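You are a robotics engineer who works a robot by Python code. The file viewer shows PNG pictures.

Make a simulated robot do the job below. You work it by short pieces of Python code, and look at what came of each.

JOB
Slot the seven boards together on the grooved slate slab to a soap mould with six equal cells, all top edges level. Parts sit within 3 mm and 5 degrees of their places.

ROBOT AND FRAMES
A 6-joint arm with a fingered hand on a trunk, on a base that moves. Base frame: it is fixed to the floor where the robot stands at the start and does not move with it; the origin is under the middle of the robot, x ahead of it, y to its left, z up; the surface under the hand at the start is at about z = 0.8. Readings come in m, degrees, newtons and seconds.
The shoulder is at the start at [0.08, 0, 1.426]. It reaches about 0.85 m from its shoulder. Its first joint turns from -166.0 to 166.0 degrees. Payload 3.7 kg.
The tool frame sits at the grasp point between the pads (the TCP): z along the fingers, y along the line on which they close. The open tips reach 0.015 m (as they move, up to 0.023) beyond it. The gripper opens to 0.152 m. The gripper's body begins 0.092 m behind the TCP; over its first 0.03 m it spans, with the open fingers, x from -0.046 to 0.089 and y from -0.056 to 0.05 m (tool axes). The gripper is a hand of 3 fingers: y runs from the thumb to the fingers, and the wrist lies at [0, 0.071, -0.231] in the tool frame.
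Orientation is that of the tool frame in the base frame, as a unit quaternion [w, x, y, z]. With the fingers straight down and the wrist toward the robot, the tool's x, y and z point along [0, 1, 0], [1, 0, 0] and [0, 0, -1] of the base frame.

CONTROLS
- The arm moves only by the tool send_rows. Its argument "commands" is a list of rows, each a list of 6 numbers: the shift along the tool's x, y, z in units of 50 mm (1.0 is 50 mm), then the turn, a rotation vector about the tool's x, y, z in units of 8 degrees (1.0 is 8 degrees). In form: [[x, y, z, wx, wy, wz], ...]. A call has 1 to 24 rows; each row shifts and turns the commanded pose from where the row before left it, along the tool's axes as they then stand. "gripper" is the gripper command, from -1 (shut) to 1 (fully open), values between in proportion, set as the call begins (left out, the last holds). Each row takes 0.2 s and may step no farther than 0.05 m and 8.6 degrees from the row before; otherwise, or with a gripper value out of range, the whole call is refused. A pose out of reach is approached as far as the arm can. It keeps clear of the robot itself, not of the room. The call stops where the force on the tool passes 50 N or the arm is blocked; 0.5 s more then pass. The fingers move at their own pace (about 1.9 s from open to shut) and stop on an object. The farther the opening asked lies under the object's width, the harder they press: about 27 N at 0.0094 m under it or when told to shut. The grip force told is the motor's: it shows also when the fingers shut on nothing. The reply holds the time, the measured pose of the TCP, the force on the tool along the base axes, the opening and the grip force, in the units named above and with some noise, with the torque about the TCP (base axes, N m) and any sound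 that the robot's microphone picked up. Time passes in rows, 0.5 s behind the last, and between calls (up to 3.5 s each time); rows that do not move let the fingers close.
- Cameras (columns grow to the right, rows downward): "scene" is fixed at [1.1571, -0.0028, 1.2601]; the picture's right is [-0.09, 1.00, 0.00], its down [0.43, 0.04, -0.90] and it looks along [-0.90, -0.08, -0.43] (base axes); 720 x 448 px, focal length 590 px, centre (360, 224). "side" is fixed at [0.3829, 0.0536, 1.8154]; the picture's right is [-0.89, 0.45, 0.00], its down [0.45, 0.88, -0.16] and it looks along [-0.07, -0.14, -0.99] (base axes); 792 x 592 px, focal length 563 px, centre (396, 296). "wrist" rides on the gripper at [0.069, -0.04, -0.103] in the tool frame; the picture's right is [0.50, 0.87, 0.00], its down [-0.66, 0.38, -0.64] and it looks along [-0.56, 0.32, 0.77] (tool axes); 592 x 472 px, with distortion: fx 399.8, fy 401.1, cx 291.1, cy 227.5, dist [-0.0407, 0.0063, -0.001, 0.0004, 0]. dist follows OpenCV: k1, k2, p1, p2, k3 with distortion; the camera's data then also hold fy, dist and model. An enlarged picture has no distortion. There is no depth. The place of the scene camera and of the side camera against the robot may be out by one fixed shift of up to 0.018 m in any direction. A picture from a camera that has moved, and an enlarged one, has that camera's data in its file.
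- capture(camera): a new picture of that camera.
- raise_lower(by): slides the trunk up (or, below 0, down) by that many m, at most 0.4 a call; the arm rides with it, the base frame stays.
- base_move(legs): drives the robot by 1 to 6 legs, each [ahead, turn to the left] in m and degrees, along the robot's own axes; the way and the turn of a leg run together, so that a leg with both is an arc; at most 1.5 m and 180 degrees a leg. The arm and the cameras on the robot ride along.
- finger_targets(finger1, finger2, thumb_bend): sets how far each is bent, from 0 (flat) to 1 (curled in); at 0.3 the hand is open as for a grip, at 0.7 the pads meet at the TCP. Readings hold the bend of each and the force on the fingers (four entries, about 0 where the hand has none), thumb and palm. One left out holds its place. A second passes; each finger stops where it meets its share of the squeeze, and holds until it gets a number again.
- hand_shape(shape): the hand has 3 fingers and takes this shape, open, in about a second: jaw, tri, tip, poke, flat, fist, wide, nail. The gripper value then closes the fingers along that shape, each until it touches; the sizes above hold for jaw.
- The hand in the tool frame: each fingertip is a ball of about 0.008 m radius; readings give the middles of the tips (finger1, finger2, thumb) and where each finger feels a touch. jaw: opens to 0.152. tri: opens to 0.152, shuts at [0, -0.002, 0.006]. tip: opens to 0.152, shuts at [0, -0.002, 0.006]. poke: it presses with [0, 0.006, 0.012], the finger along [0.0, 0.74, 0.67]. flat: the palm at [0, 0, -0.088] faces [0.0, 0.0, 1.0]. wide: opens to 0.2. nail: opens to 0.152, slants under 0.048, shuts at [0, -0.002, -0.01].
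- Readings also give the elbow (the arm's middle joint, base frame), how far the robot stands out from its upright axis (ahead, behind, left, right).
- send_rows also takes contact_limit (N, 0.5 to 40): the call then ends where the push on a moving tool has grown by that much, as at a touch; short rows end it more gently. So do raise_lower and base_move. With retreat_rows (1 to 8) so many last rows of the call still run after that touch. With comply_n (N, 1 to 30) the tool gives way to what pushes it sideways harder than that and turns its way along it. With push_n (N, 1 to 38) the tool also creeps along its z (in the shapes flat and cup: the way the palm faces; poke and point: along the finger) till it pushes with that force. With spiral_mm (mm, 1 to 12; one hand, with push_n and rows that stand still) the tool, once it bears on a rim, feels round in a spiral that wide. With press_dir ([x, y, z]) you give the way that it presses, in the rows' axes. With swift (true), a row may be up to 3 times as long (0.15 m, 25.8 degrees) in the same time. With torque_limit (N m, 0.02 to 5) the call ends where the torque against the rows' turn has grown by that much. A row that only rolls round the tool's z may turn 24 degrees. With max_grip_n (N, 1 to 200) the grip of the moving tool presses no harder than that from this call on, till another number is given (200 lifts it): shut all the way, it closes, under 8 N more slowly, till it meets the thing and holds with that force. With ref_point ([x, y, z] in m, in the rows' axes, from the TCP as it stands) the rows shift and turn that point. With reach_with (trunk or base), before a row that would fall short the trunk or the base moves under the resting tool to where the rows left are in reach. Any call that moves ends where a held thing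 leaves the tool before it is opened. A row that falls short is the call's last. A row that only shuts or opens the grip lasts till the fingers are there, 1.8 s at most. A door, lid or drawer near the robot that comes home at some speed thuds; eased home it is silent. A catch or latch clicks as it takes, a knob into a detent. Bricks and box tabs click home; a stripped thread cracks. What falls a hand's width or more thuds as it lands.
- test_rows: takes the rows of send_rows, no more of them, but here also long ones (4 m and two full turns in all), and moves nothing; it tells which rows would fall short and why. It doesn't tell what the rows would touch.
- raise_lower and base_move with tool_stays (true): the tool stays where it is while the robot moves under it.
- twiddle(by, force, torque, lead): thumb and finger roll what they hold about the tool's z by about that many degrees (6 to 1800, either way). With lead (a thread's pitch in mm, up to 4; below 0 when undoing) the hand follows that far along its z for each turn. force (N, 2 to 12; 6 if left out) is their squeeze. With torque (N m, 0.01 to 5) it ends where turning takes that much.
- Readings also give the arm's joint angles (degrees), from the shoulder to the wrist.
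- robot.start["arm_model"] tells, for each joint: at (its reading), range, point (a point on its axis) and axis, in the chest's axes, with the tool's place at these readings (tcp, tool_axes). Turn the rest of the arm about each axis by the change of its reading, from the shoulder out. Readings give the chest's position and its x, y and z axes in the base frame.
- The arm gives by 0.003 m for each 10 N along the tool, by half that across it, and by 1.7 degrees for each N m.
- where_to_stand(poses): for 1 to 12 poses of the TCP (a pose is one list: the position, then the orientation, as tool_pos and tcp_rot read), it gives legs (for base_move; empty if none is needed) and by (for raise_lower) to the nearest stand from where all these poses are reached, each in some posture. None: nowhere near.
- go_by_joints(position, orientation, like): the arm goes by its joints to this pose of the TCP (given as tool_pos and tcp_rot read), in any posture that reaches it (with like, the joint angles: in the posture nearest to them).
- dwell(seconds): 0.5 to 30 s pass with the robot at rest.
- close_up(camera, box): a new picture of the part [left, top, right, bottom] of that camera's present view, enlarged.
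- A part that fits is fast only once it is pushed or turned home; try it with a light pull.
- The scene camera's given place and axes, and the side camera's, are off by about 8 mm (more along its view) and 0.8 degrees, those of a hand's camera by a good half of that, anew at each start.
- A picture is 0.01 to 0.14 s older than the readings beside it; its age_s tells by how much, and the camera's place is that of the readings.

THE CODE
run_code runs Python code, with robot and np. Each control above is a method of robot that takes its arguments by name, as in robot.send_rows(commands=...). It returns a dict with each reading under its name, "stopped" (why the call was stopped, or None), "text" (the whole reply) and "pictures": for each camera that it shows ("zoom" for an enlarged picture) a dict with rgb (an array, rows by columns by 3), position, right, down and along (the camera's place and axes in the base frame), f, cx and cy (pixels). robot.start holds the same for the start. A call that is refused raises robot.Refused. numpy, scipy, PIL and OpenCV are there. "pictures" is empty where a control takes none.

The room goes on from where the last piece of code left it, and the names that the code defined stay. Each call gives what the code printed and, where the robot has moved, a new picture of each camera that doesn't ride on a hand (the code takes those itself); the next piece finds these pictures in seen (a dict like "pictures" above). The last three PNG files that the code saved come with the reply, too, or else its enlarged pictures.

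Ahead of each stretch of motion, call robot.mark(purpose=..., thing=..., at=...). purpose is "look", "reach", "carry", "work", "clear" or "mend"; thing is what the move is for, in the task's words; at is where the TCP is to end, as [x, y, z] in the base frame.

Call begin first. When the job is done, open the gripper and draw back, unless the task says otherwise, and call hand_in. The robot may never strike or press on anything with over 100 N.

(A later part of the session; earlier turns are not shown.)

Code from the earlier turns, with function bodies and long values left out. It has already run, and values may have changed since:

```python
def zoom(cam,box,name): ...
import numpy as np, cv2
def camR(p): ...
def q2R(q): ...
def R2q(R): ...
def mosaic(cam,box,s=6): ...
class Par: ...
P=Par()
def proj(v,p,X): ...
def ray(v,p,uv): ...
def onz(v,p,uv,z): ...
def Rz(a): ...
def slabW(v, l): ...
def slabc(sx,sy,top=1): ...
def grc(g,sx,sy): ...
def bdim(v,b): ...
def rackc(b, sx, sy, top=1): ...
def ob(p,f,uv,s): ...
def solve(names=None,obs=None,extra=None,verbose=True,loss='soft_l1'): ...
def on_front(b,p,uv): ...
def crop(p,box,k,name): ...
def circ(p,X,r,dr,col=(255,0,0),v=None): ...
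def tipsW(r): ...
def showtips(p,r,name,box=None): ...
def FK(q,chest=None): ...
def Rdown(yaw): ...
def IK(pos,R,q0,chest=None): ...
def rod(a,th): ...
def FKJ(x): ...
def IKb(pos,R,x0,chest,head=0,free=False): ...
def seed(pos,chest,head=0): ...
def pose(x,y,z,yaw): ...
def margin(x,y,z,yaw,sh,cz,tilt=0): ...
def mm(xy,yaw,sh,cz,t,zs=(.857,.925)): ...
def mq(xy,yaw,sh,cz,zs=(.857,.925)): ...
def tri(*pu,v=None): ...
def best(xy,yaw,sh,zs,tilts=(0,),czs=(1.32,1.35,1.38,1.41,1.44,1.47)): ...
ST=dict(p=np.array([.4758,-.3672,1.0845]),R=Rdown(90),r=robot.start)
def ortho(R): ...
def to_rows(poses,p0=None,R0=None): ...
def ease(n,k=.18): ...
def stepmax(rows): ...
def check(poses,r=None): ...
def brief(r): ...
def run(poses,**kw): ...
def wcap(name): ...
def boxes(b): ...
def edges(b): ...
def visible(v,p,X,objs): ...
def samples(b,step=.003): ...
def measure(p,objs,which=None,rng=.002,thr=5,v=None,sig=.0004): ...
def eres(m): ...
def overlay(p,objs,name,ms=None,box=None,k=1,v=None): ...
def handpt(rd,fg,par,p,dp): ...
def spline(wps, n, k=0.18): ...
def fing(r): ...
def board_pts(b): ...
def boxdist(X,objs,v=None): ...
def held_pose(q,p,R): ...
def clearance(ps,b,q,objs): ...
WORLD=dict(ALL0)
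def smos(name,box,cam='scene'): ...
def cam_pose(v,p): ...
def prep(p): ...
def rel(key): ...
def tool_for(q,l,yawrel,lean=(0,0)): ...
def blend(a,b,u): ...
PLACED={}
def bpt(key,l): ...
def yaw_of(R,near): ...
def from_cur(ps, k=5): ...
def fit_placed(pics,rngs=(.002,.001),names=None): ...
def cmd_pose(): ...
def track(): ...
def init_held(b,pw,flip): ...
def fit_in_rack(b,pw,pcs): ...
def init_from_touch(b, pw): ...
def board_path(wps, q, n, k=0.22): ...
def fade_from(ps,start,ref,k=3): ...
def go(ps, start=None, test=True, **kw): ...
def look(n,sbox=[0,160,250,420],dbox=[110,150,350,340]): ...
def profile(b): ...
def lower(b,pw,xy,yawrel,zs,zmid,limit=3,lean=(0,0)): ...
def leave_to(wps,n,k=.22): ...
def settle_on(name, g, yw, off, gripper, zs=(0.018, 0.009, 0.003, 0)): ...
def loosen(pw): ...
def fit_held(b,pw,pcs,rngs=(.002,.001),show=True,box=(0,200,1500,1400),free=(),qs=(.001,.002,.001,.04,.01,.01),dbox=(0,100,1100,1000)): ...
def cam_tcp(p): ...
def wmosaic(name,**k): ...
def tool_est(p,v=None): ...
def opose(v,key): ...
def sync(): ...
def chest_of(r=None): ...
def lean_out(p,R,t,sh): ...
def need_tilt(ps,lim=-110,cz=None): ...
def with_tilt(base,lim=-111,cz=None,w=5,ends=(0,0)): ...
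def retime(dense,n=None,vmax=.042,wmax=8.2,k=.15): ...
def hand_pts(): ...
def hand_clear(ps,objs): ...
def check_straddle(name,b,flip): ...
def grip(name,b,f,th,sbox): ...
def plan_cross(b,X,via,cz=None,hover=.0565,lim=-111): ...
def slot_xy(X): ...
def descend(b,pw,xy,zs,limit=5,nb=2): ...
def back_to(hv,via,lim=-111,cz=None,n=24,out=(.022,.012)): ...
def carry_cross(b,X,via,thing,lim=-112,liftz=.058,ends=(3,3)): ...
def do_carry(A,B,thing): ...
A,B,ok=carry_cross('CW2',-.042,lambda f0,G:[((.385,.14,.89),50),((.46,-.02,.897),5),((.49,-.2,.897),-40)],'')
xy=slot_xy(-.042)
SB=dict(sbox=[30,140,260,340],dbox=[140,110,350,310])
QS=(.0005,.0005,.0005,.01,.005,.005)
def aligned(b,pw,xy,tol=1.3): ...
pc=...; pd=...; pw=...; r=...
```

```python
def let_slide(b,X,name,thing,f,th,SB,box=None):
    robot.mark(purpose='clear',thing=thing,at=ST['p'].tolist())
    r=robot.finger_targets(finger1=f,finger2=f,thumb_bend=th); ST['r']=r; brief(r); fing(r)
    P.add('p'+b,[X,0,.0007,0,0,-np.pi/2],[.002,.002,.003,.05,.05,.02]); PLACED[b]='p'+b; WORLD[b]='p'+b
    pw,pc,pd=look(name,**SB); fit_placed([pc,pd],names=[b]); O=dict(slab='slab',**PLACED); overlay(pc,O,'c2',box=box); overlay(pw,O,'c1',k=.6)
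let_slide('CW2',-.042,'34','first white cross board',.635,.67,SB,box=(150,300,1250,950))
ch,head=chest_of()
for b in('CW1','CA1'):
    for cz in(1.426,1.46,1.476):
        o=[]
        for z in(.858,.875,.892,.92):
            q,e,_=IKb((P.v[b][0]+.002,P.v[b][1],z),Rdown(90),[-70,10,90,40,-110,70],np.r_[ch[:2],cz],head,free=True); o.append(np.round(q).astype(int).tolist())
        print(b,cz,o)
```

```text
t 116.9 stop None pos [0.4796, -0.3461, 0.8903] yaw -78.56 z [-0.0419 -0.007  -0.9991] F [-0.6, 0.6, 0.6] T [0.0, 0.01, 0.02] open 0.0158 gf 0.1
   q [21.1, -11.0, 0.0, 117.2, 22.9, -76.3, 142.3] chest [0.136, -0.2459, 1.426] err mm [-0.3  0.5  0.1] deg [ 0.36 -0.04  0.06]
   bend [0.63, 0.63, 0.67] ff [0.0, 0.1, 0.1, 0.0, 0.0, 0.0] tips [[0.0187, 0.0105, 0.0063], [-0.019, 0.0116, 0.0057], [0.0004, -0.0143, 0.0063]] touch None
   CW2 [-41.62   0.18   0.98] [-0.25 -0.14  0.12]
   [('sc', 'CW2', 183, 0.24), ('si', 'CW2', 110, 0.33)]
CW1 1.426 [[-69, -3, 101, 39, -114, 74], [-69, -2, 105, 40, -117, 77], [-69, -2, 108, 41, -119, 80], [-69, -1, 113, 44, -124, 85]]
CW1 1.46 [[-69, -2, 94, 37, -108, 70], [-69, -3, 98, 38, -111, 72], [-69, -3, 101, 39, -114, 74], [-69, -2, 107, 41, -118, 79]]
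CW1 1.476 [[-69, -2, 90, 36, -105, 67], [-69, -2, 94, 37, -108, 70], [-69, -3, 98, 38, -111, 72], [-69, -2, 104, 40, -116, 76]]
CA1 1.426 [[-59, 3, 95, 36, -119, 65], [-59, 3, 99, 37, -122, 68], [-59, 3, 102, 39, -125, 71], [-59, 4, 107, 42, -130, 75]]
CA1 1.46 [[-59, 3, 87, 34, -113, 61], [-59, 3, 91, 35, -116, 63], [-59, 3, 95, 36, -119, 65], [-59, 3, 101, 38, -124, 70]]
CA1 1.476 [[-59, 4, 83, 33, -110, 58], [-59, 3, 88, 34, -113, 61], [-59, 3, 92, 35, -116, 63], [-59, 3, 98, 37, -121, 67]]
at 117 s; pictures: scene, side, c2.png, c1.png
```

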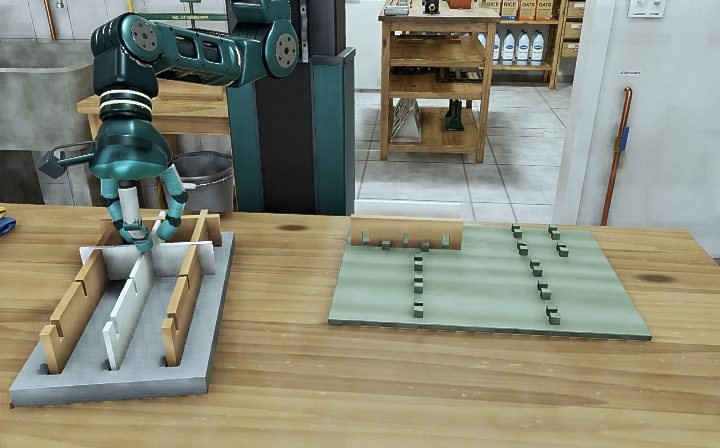

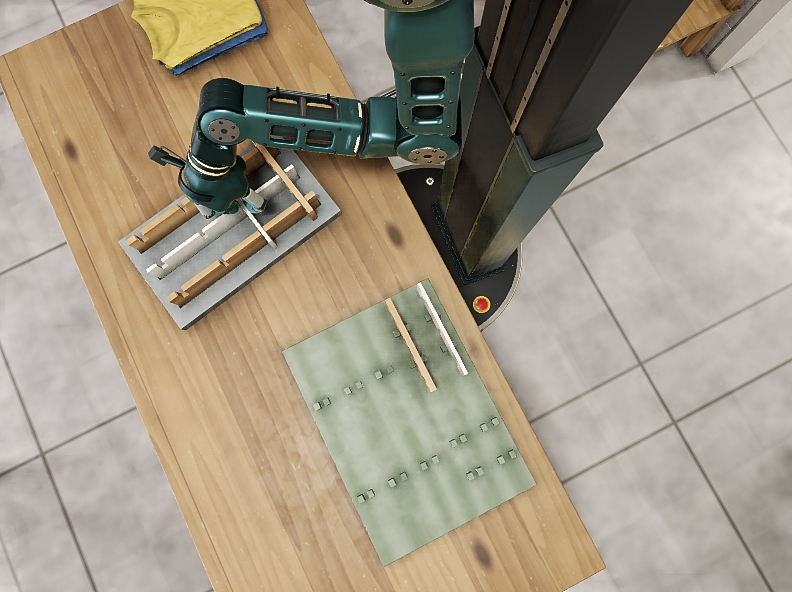

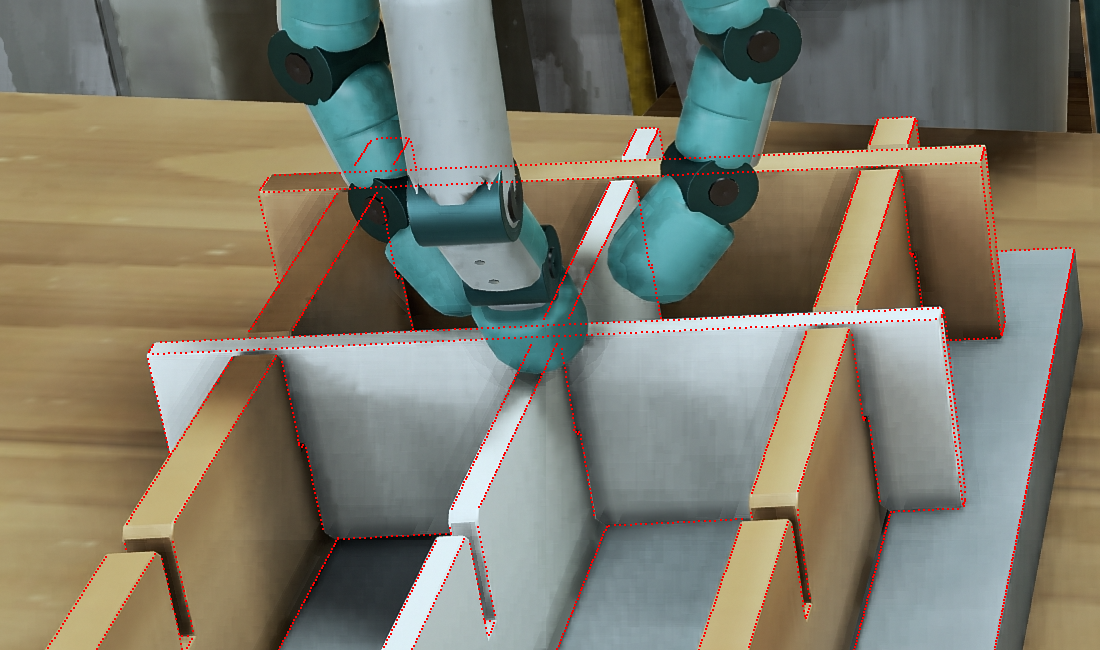

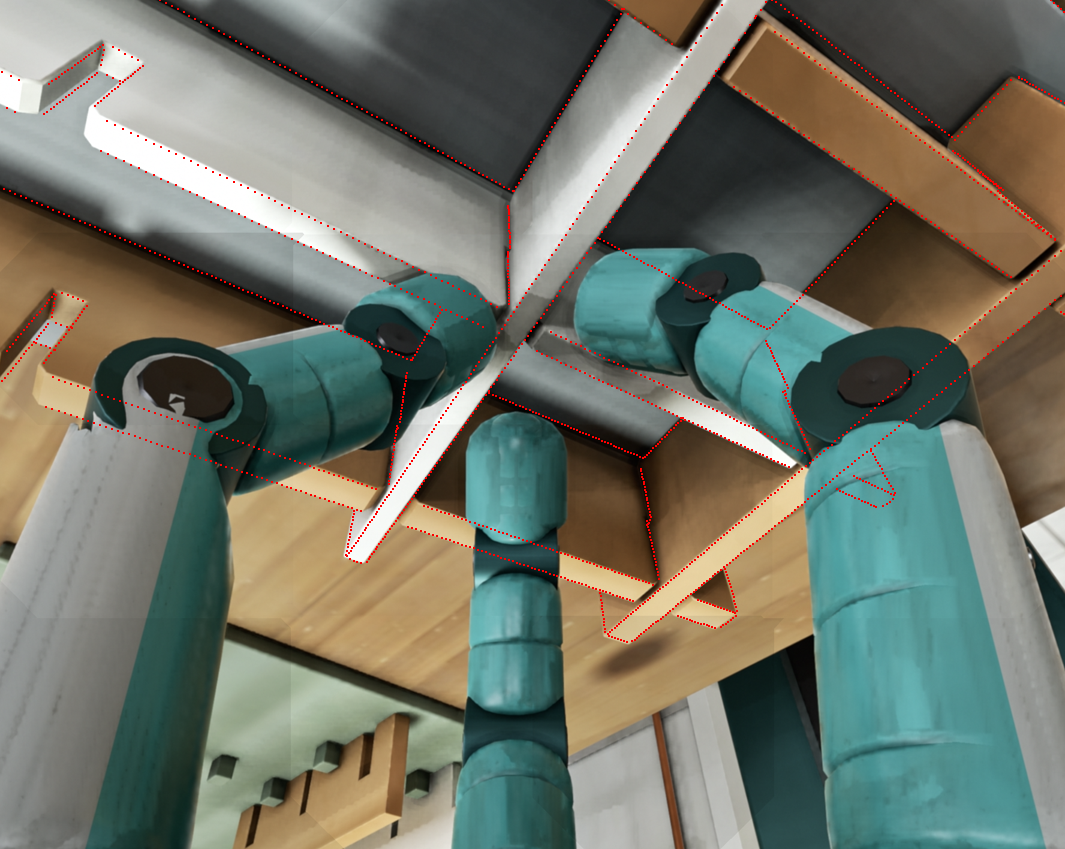

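```python
robot.mark(purpose='clear',thing='first white cross board',at=(ST['p']+[0,0,.05]).tolist())
r=robot.raise_lower(by=.051); ST['r']=r; brief(r); print(r['trunk travel left (down, up)'])
gW1=np.array([P.v['CW1'][0]+.0015,P.v['CW1'][1],.858]); hv=gW1+[.003,0,.031]
def over_to(hv,via,lim=-112,n=24):
    ST['p'],ST['R']=cmd_pose(); p0=ST['p']; y0=yaw_of(ST['R'],-79)
    base=from_cur(spline([(p0,y0)]+via+[(hv+[.012,-.008,.009],82),(hv,90)],80,.001),k=10)
    T,Q,sh=need_tilt(base,lim); print('tilt needed',T.max(),'q range',np.round(Q.min(0)),np.round(Q.max(0)))
    dense=base if T.max()==0 else with_tilt(base,lim,ends=(3,2))[0]
    ps=retime(dense,n=n,k=.13); print(stepmax(to_rows(ps)),hand_clear(ps,WORLD)); return ps
ps=over_to(hv,[((.49,-.2,.932),-40),((.44,-.06,.918),5),((.35,-.02,.908),50)])
print(robot.test_rows(commands=to_rows(ps))['text']); print(robot.test_rows(commands=to_rows(ps[1::2]+[(gW1,Rdown(90))]))['text'])
```

```text
t 118.0 stop None pos [0.4793, -0.3451, 0.9415] yaw -78.56 z [-0.0419 -0.007  -0.9991] F [0.2, -0.3, 0.1] T [0.03, 0.03, -0.01] open 0.0157 gf 0.2
   q [21.1, -10.9, 0.0, 117.5, 22.9, -76.7, 142.4] chest [0.1351, -0.2463, 1.4748] err mm [-0.6  1.5 51.3] deg [ 0.36 -0.04  0.06]
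[-0.838, 0.002]
tilt needed 0.0 q range [ -68.  -13.   97.   23. -111.   71.] [ 19.  -2. 118.  41. -76. 142.]
(np.float64(30.125597642266662), np.float64(7.892674524128997)) [48, 49, 46, 46, 44, 52, 67, 87, 109, 95, 84, 75, 67, 58, 48, 37, 33, 31, 29, 27, 24, 24, 19, 15]
every row is in reach
fingertips at the last pose, as now bent (base frame): [[0.287, 0.018, 0.883], [0.287, -0.02, 0.883], [0.262, -0.001, 0.883]]
every row is in reach
fingertips at the last pose, as now bent (base frame): [[0.284, 0.018, 0.852], [0.284, -0.02, 0.852], [0.259, -0.001, 0.852]]
at 118 s; pictures: scene, side
```

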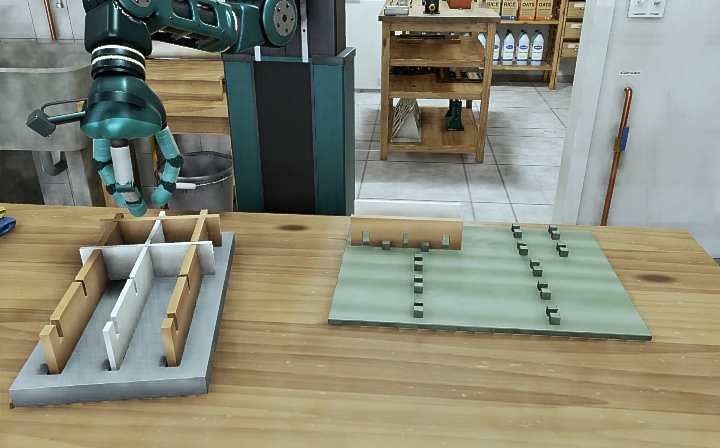

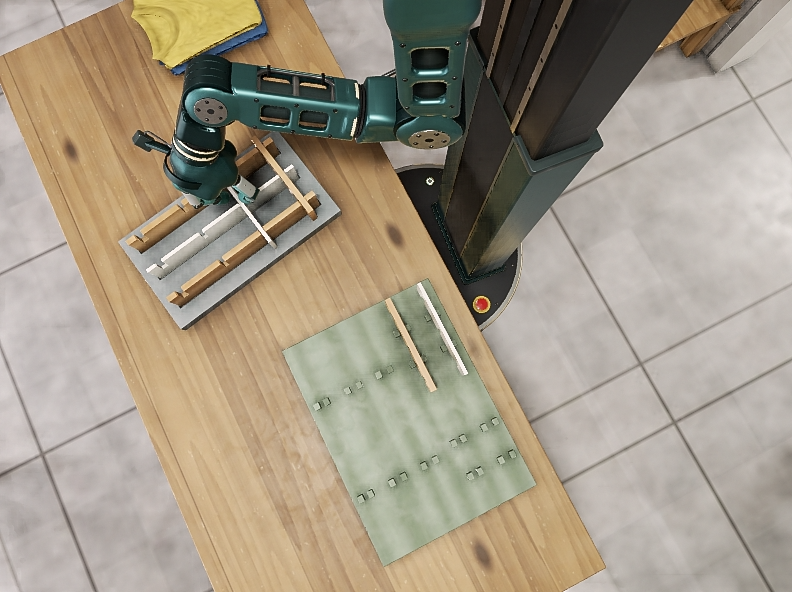

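```python
robot.mark(purpose='reach',thing='second white cross board',at=gW1.tolist())
r=go(ps); assert r['stopped'] is None
r=settle_on('m35',gW1,np.degrees(P.v['CW1'][2]),[.003,0,0],-.62)
q=check_straddle('m36','CW1',0)
FLIP=0
if -.0032<q[1]<0: pw=grip('37','CW1',.68,.73,[335,160,480,265])
```

```text
step [30.1  7.9]
t 123.2 stop None pos [0.2767, -0.0015, 0.8888] yaw 89.84 z [ 0.0042 -0.0014 -1.    ] F [-0.4, 0.1, -0.1] T [-0.06, 0.06, -0.01] open 0.0157 gf 0.0
   q [-68.4, -2.4, 0.0, 97.1, 37.4, -110.9, 71.4] chest [0.1349, -0.246, 1.4748] err mm [ 0.9 -0.6 -0.2] deg [-0.08 -0.24 -0.16]
rms 0.37609481635453323 max 1.817692814964017
dp_m35 [-0.0001  0.0007 -0.0004  0.0003  0.0001  0.0014] [0.0001 0.0002 0.0003 0.0014 0.0014 0.0013]
step [9.  0.1]
t 124.8 stop None pos [0.2725, -0.0005, 0.857] yaw 89.92 z [-0.0028  0.     -1.    ] F [-0.2, -0.3, 0.6] T [0.03, -0.02, 0.01] open 0.0285 gf 0.1
   q [-68.7, -1.6, 0.0, 89.2, 36.6, -105.2, 67.4] chest [0.135, -0.2462, 1.4748] err mm [-0.3  0.4 -1. ] deg [-0.    0.16 -0.1 ]
   bend [0.63, 0.62, 0.63] ff [0.0, 0.0, 0.0, 0.0, 0.1, 0.0] tips [[0.0191, 0.0108, 0.0059], [-0.0202, 0.0112, 0.0069], [-0.0006, -0.0227, 0.0062]] touch None
rms 0.3791901655240051 max 2.0444065986861055
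dp_m36 [-0.0005 -0.0002 -0.0008  0.0003 -0.0002 -0.    ] [0.0001 0.0002 0.0002 0.0014 0.0013 0.0011]
init [-0.6 -1.  47.3] [-0.23  0.17 -0.07]
t 126.1 stop None pos [0.2733, 0.0011, 0.8581] yaw 89.84 z [-0.0028  0.     -1.    ] F [0.1, 0.5, 0.3] T [0.01, 0.02, -0.01] open 0.0068 gf 18.0
   q [-68.6, -1.6, 0.0, 89.4, 36.6, -105.3, 67.5] chest [0.1351, -0.2462, 1.4748] err mm [0.5 2.  0.1] deg [-0.    0.16 -0.18]
   bend [0.65, 0.65, 0.7] ff [9.2, 8.9, 0.0, 0.0, 17.9, 0.0] tips [[0.0141, 0.0082, 0.0076], [-0.0137, 0.0082, 0.0082], [0.0006, -0.0098, 0.0061]] touch [[0.0145, 0.0018, 0.0082], [-0.0137, 0.0021, 0.0079], [-0.0004, -0.0038, 0.0059]]
init [ 0.4 -2.3 50. ] [-0.27  0.24 -0.14]
lean from touch 1.8273940260149792
held [-0.5 -2.5 48.7] [ 2.85  0.12 -0.07] dp [-0.7  0.8 -1.1  0.8  0.4  0.3]
at 126 s; pictures: scene, side, c1.png, c2.png
```

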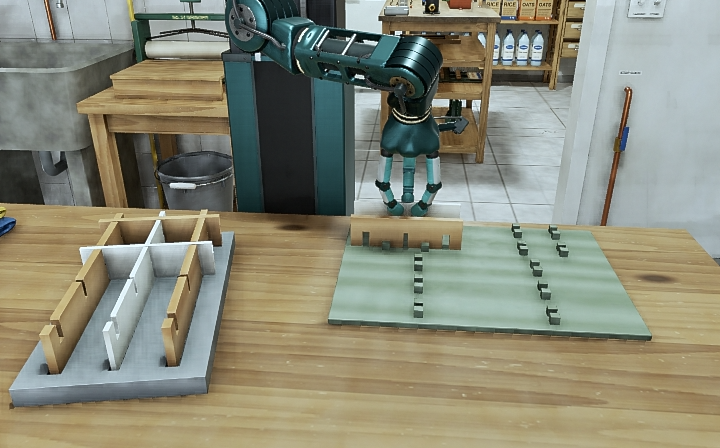

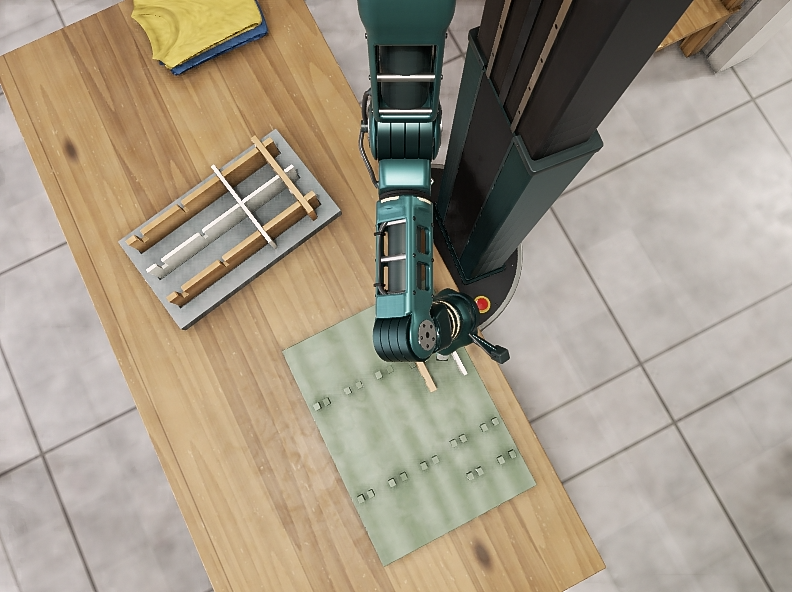

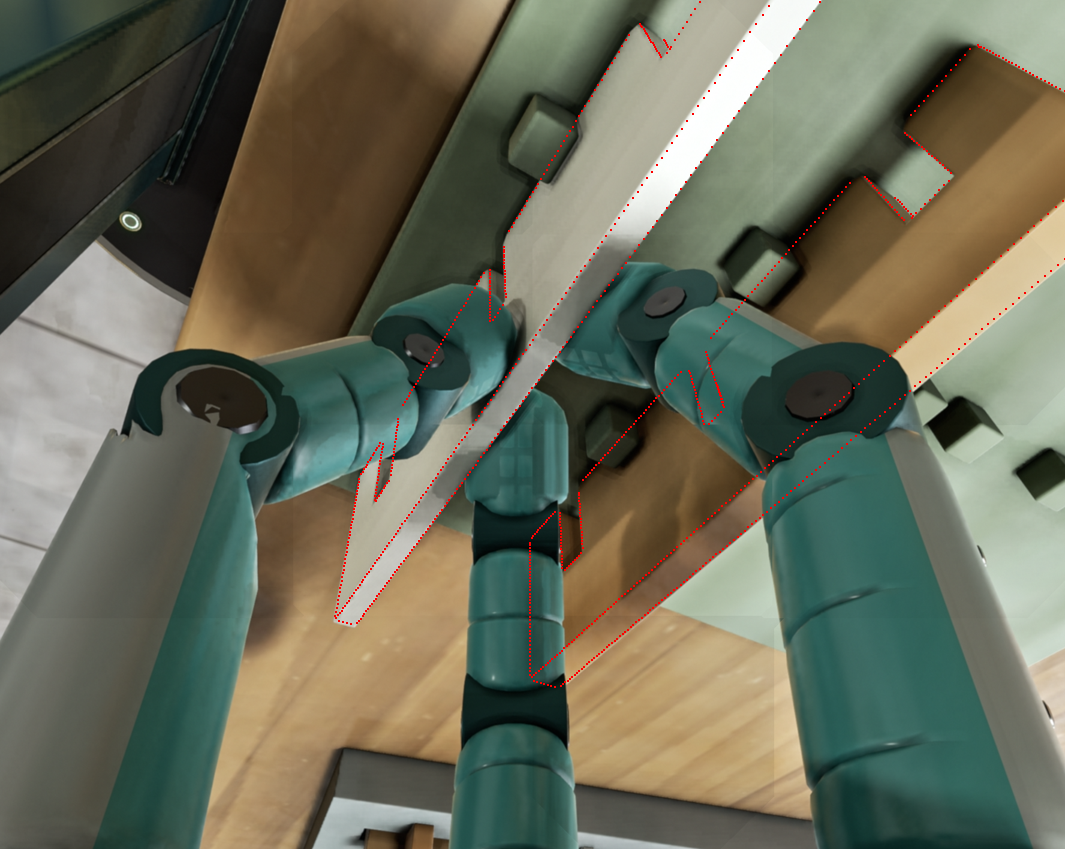

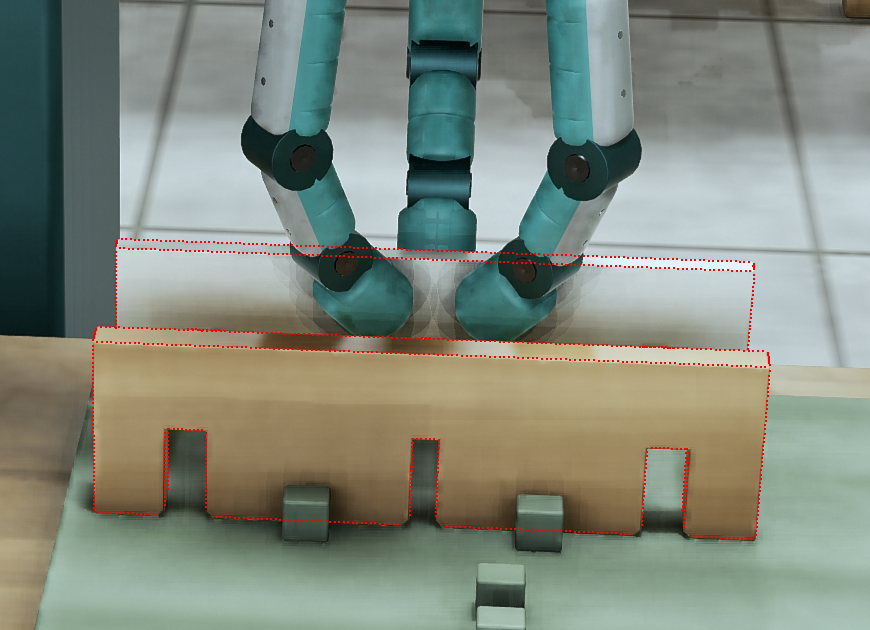

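```python
A,B,ok=carry_cross('CW1',.042,lambda f0,G:[((.33,-.015,.885),52),((.44,-.07,.895),5),((.53,-.2,.897),-40)],'',lim=-112,ends=(8,3))
print([np.round(np.degrees(np.arccos(-a[1][2,2])),1) for a in A+B]); c=check(A+B); print(np.round(c.min(0),2),np.round(c.max(0),2))
SB=dict(sbox=[10,150,250,370],dbox=[120,110,350,320])
if ok:
    do_carry(A,B,'second white cross board to the third row of slots')
    pw,pc,pd=look('38',**SB); fit_held('CW1',pw,[pc,pd],box=None,dbox=None,qs=(.002,.002,.001,.04,.02,.01))
```

```text
tilt needed 1.5 q range [ -71.   -6.   92.   18. -112.   69.] [ 11.   2. 113.  39. -71. 151.]
[0. 0. 0. 2. 1. 1. 0. 0. 0. 0. 0. 0. 0. 0. 0. 0. 0. 0. 0. 0. 0. 0. 0. 0. 0. 0. 0. 0. 0. 0. 0. 0. 0. 0. 0. 0. 0. 0. 0. 0.]
(np.float64(15.997583275345232), np.float64(1.6541222196949639)) (np.float64(30.861353192058026), np.float64(7.720265572435626)) [52, 52, 52, 49, 48, 45, 35, 23, 23, 24, 26, 28, 30, 32, 34, 35, 41, 52, 67, 85, 65, 33, 22, 22, 22, 21, 20, 14, 6]
every row is in reach
[np.float64(0.3), np.float64(1.2), np.float64(2.2), np.float64(3.0), np.float64(3.4), np.float64(3.4), np.float64(3.0), np.float64(2.9), np.float64(2.8), np.float64(2.8), np.float64(2.8), np.float64(2.9), np.float64(2.9), np.float64(2.9), np.float64(2.9), np.float64(2.9), np.float64(2.9), np.float64(2.9), np.float64(2.9), np.float64(2.9), np.float64(2.9), np.float64(2.9), np.float64(2.9), np.float64(2.9), np.float64(2.9), np.float64(2.9), np.float64(2.9), np.float64(2.9), np.float64(2.9)]
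[ -70.59   -6.21   91.78   17.54 -111.79   68.44    0.      0.21   -0.27    1.13] [ 11.39   1.55 113.02  38.63 -71.   151.22   0.01   0.26  -0.23   1.13]
step [16.   1.7]
t 127.7 stop None pos [0.2727, -0.0027, 0.917] yaw 87.20 z [ 0.0556  0.0198 -0.9983] F [0.1, 0.2, -0.9] T [0.0, -0.03, 0.0] open 0.0067 gf 19.1
   q [-70.3, -5.0, 0.0, 106.6, 37.1, -111.8, 77.8] chest [0.1351, -0.2461, 1.4748] err mm [-0.   0.7  0.7] deg [-0.07 -0.01  0.03]
   bend [0.66, 0.65, 0.69] ff [9.7, 9.6, 0.0, 0.0, 19.4, 0.0] tips [[0.0131, 0.0067, 0.0078], [-0.0137, 0.0082, 0.0082], [0.0006, -0.0098, 0.0061]] touch [[0.0137, 0.0016, 0.0065], [-0.0139, 0.0013, 0.0074], [0.0002, -0.0044, 0.0056]]
step [30.9  7.7]
t 133.0 stop None pos [0.5633, -0.3313, 0.9301] yaw -79.04 z [-0.0517 -0.0092 -0.9986] F [0.4, -0.3, -0.7] T [-0.02, 0.04, -0.02] open 0.0063 gf 19.7
   q [11.3, 1.1, 0.0, 102.8, 17.4, -71.1, 151.3] chest [0.1351, -0.2463, 1.4748] err mm [0.1 0.5 0.7] deg [-0.1   0.14  0.07]
   bend [0.66, 0.66, 0.69] ff [9.8, 9.6, 0.0, 0.1, 19.4, 0.0] tips [[0.0131, 0.0067, 0.0078], [-0.0137, 0.0082, 0.0082], [0.0006, -0.0098, 0.0061]] touch [[0.013, 0.002, 0.0065], [-0.0134, 0.0018, 0.007], [-0.0002, -0.0038, 0.0062]]
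CW1 rel slab [43.27  0.14 57.84] [-0.09 -1.18  0.17] held [ 0.2 -3.2 47.8] [ 3.96  0.4  -0.11] dp [ 1.1  0.6 -0.4  2.1 -2.6  1.6]
   [('wr', 'slab', 104, 0.25), ('wr', 'LB', 71, 0.34), ('wr', 'LW', 90, 0.19), ('wr', 'LA', 105, 0.24), ('wr', 'CA2', 15, 0.36), ('wr', 'CW2', 128, 0.25), ('wr', 'CW1', 108, 0.21), ('sc', 'CW1', 231, 0.28), ('si', 'CW1', 71, 0.33)]
at 133 s; pictures: scene, side, c1.png, c2.png, c3.png
```

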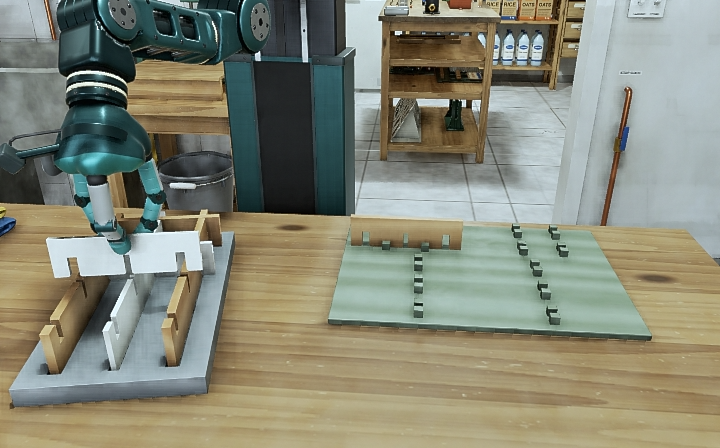

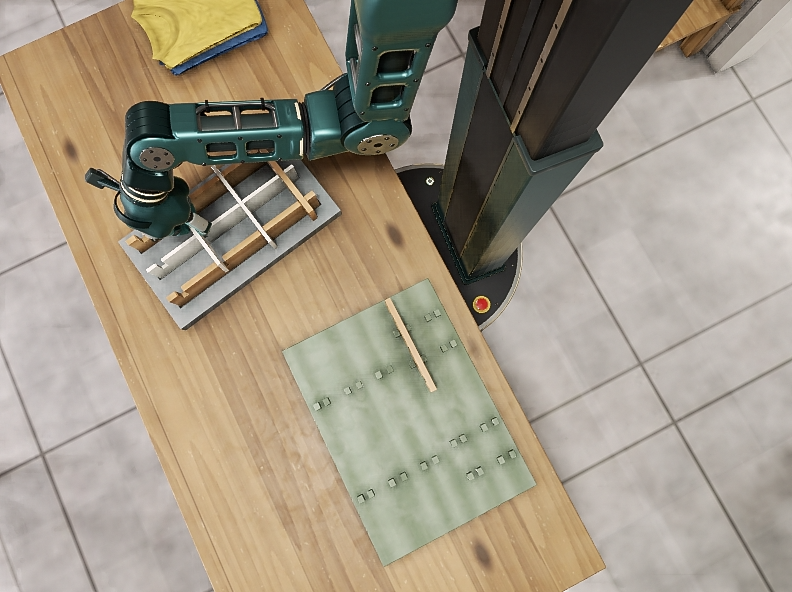

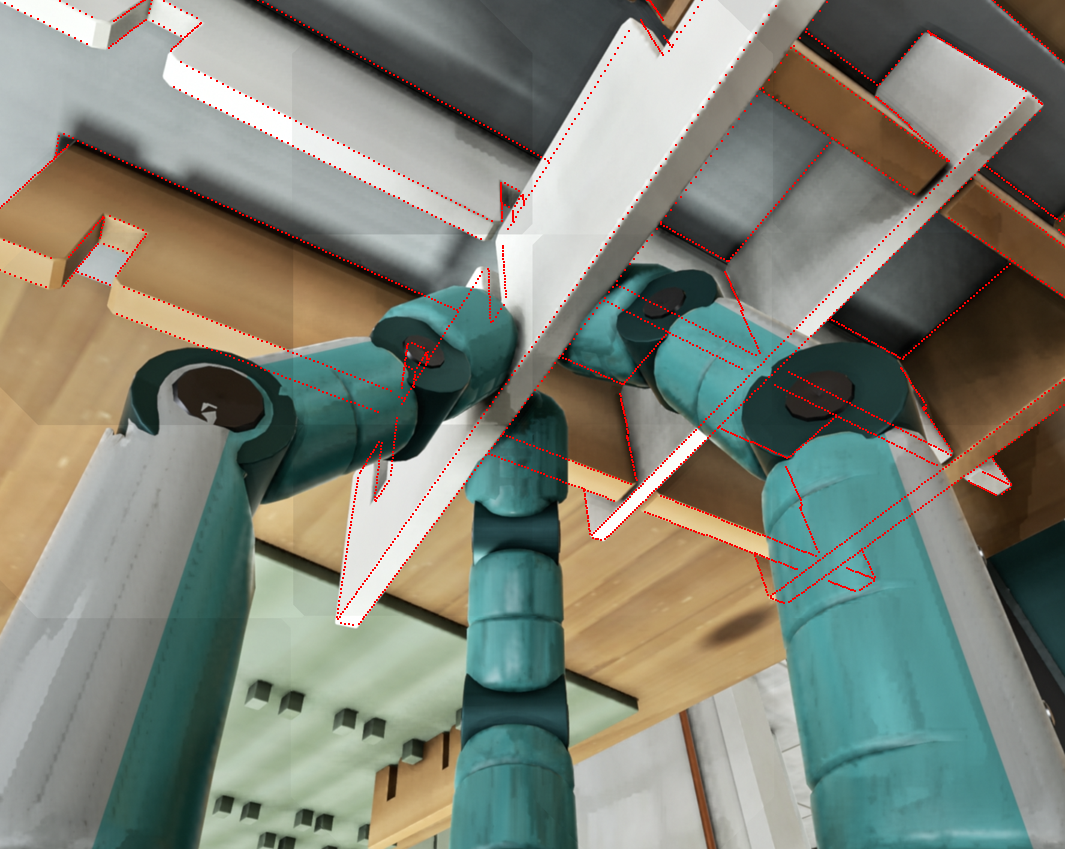

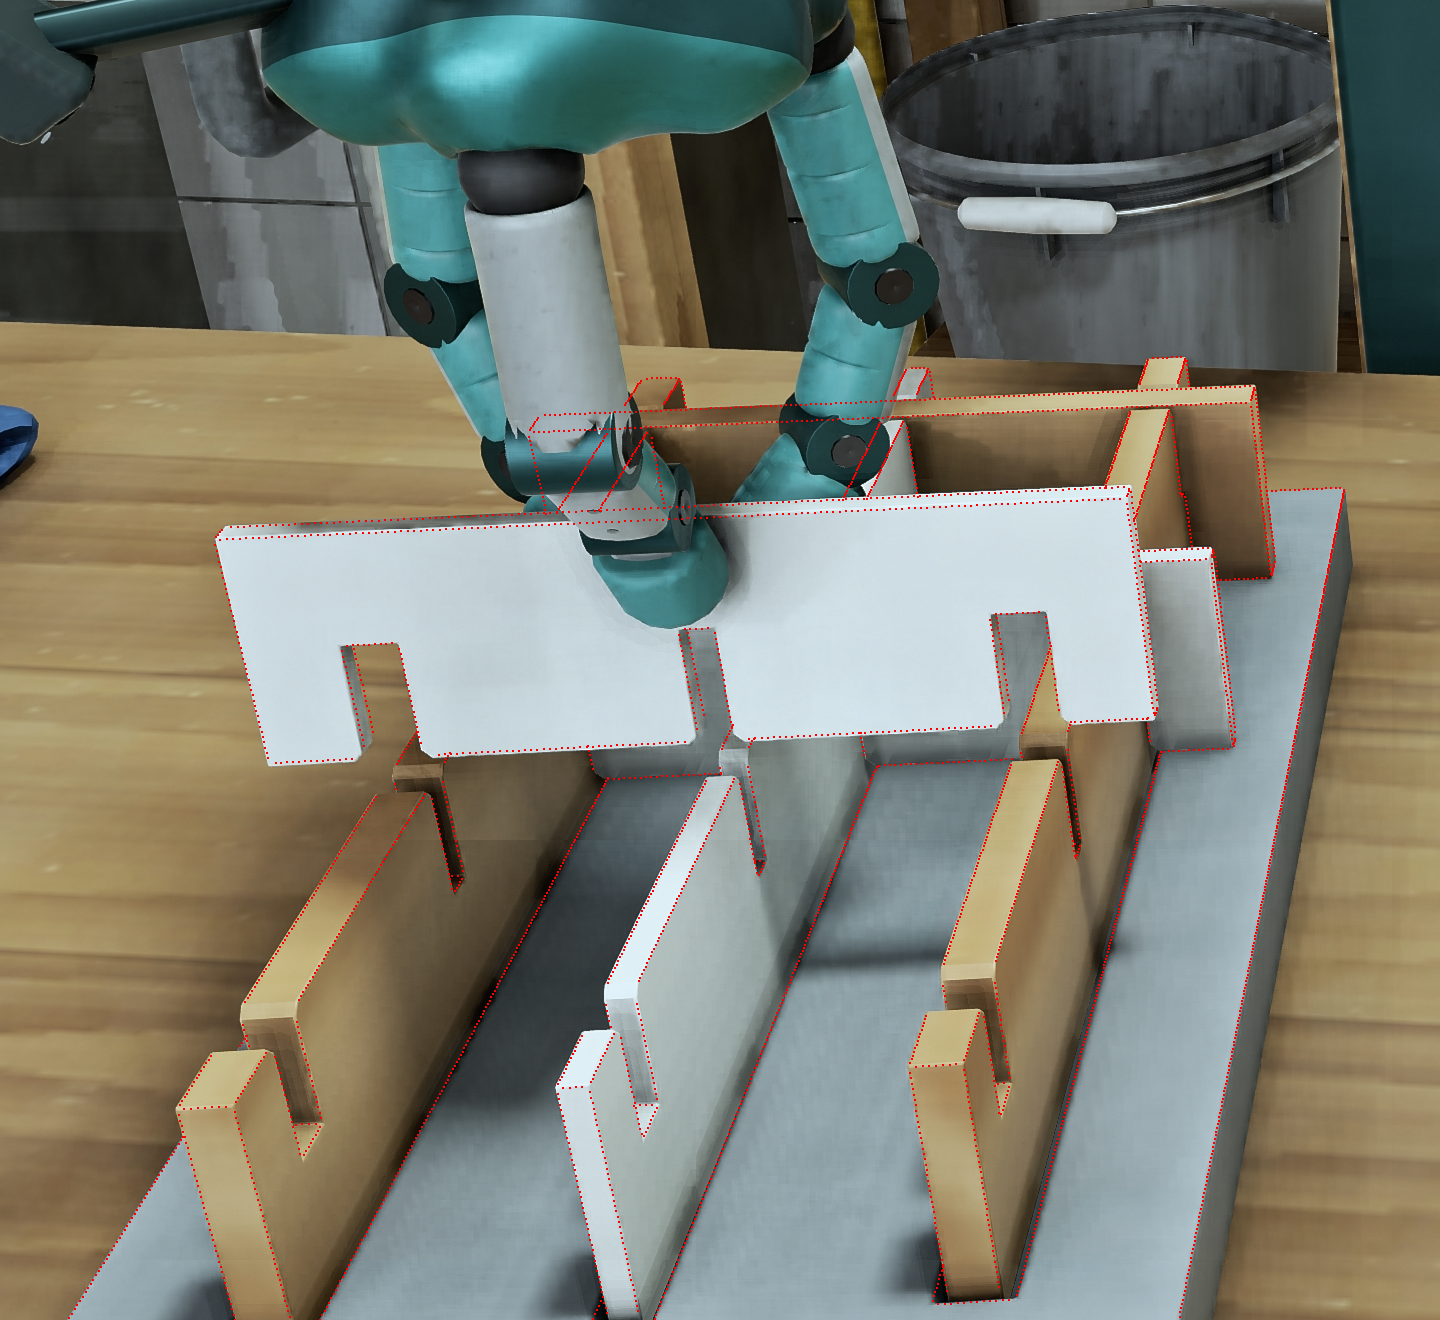

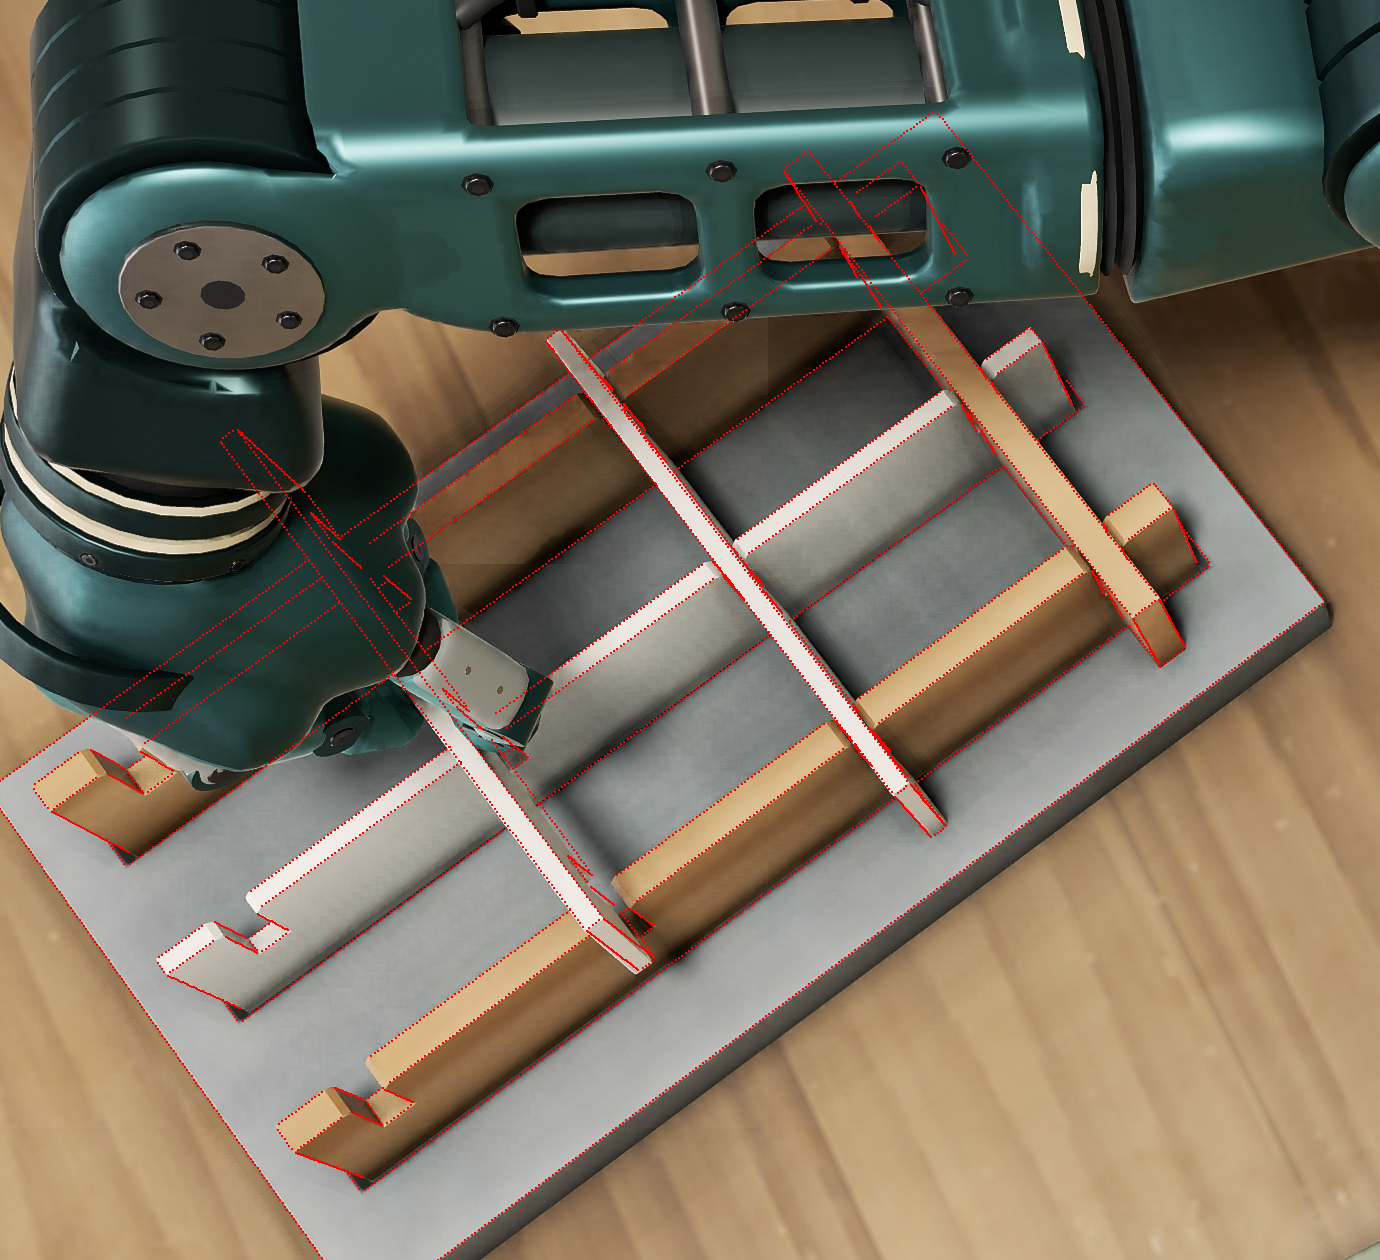

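```python
def retilt(b,deg):
    q=P.v['h'+b].copy(); d=np.radians(deg)-q[3]; q[1]-=d*(q[2]-.007); q[3]=np.radians(deg); P.v['h'+b]=q
retilt('CW1',6.2); fit_held('CW1',pw,[pc,pd],rngs=(.0015,.001,.001),box=(150,400,1300,950),dbox=(300,600,900,1100),qs=(.002,.002,.001,.04,.02,.01));
```

```text
CW1 rel slab [44.87  0.47 58.25] [-0.17 -2.77  0.27] held [-0.2 -4.7 47.3] [ 5.57  0.5  -0.22] dp [ 1.2  0.6 -0.4  2.4 -2.3  1.4]
   [('wr', 'slab', 104, 0.24), ('wr', 'LB', 69, 0.34), ('wr', 'LW', 90, 0.19), ('wr', 'LA', 103, 0.26), ('wr', 'CA2', 14, 0.32), ('wr', 'CW2', 128, 0.22), ('wr', 'CW1', 143, 0.18), ('sc', 'CW1', 239, 0.15), ('si', 'CW1', 120, 0.24)]
at 133 s; pictures: c1.png, c2.png, c3.png
```

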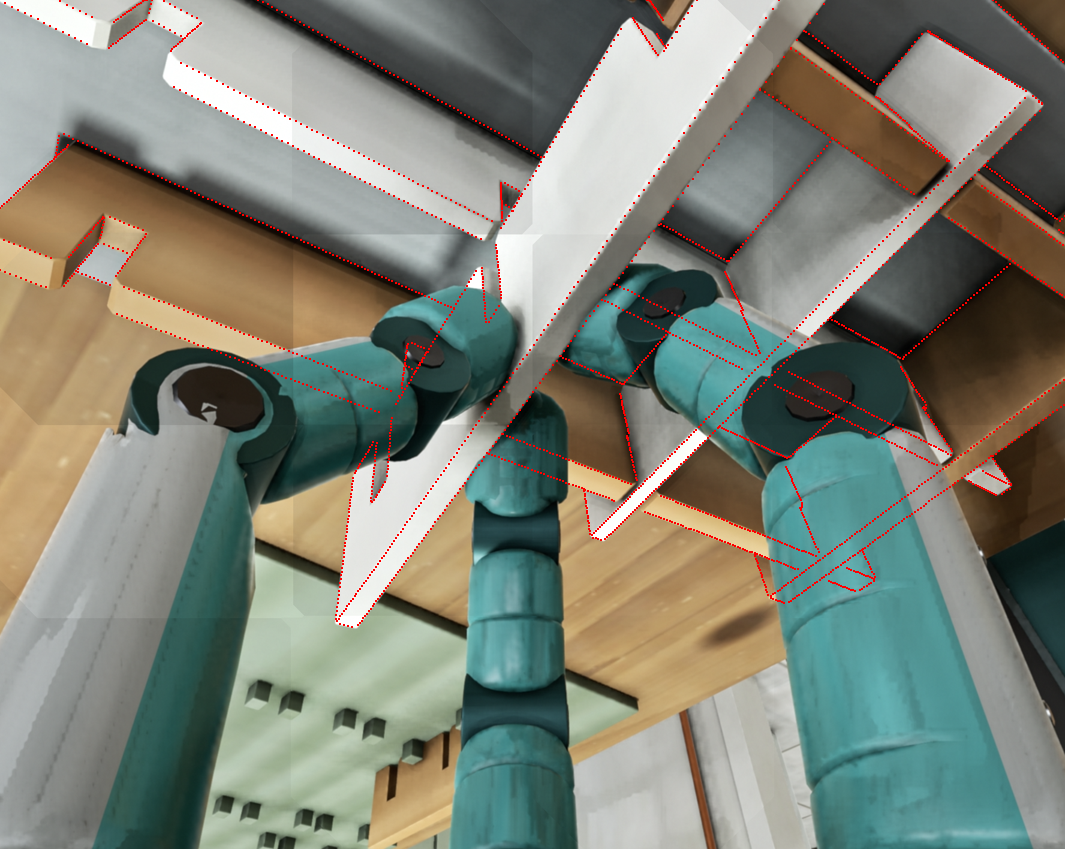

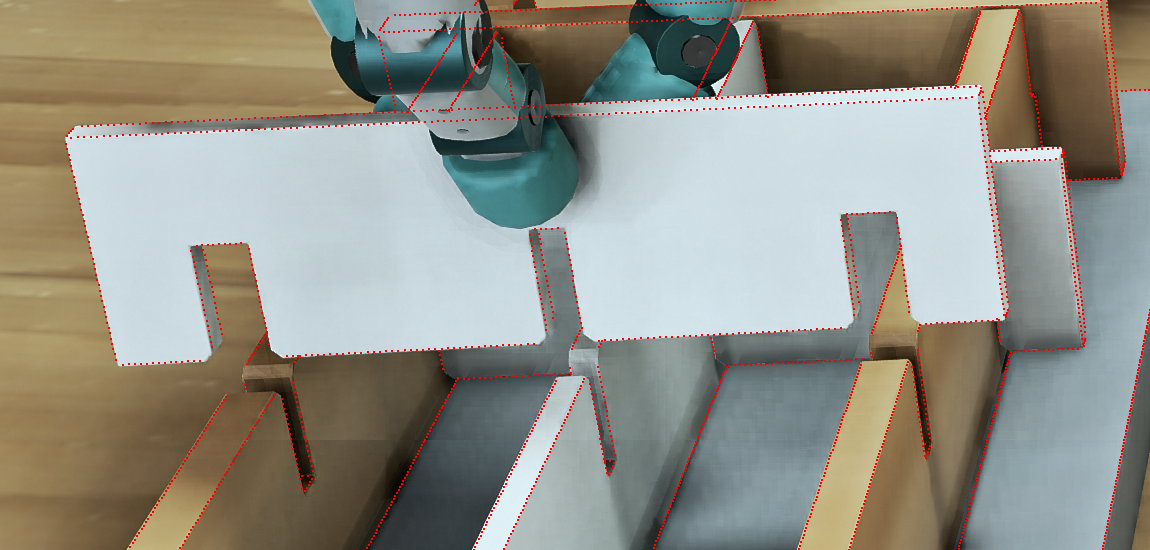

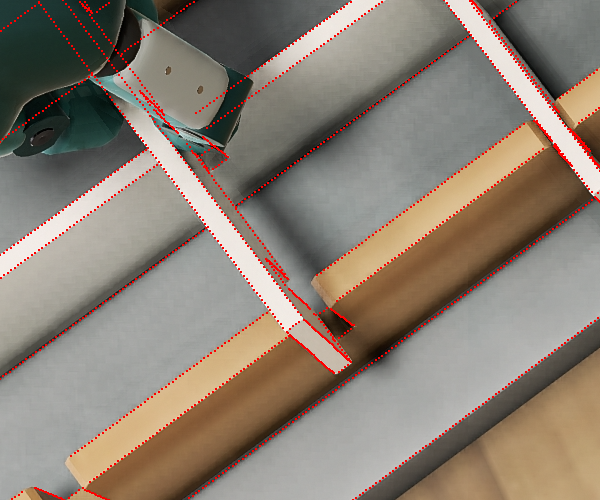

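```python
xy=slot_xy(.042); QS2=(.0005,.001,.0005,.03,.005,.005)
r=descend('CW1',pw,xy,(.057,.055,.052,.047,.042,.037,.032,.0285),nb=3)
pw,pc,pd=look('39',**SB); fit_held('CW1',pw,[pc,pd],box=(150,400,1300,1100),dbox=(300,600,900,1100),qs=QS2,rngs=(.002,.001,.001))
print(aligned('CW1',pw,xy))
```

```text
slots [[41.83, 0.0], [42.12, -0.0], [42.11, -0.24]]
t 134.9 stop None pos [0.5621, -0.3316, 0.9002] yaw -79.28 z [-0.0979 -0.0149 -0.9951] F [-0.8, -0.4, -0.6] T [-0.04, 0.0, 0.02] open 0.0063 gf 19.3
   q [10.5, 2.5, 0.0, 95.2, 16.3, -67.3, 151.0] chest [0.1351, -0.2463, 1.4748] err mm [-1.1  0.3  0.1] deg [-0.3   0.06  0.01]
   bend [0.66, 0.66, 0.69] ff [9.9, 9.7, 0.1, 0.1, 19.6, 0.0] tips [[0.0131, 0.0067, 0.0078], [-0.0137, 0.0082, 0.0082], [0.0006, -0.0098, 0.0061]] touch [[0.0133, 0.0016, 0.0072], [-0.0138, 0.0023, 0.0074], [0.0003, -0.0036, 0.0064]]
CW1 rel slab [42.48  0.39 28.65] [-0.06 -0.13  0.07] held [-0.3 -4.8 47.3] [ 5.55  0.45 -0.26] dp [ 0.7  0.5 -0.7  1.  -0.9  1.4]
   [('wr', 'slab', 85, 0.28), ('wr', 'LB', 63, 0.33), ('wr', 'LW', 78, 0.18), ('wr', 'LA', 79, 0.23), ('wr', 'CA2', 6, 0.22), ('wr', 'CW2', 115, 0.24), ('wr', 'CW1', 135, 0.21), ('sc', 'CW1', 186, 0.12), ('si', 'CW1', 116, 0.18)]
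True
at 135 s; pictures: scene, side, c1.png, c2.png, c3.png
```

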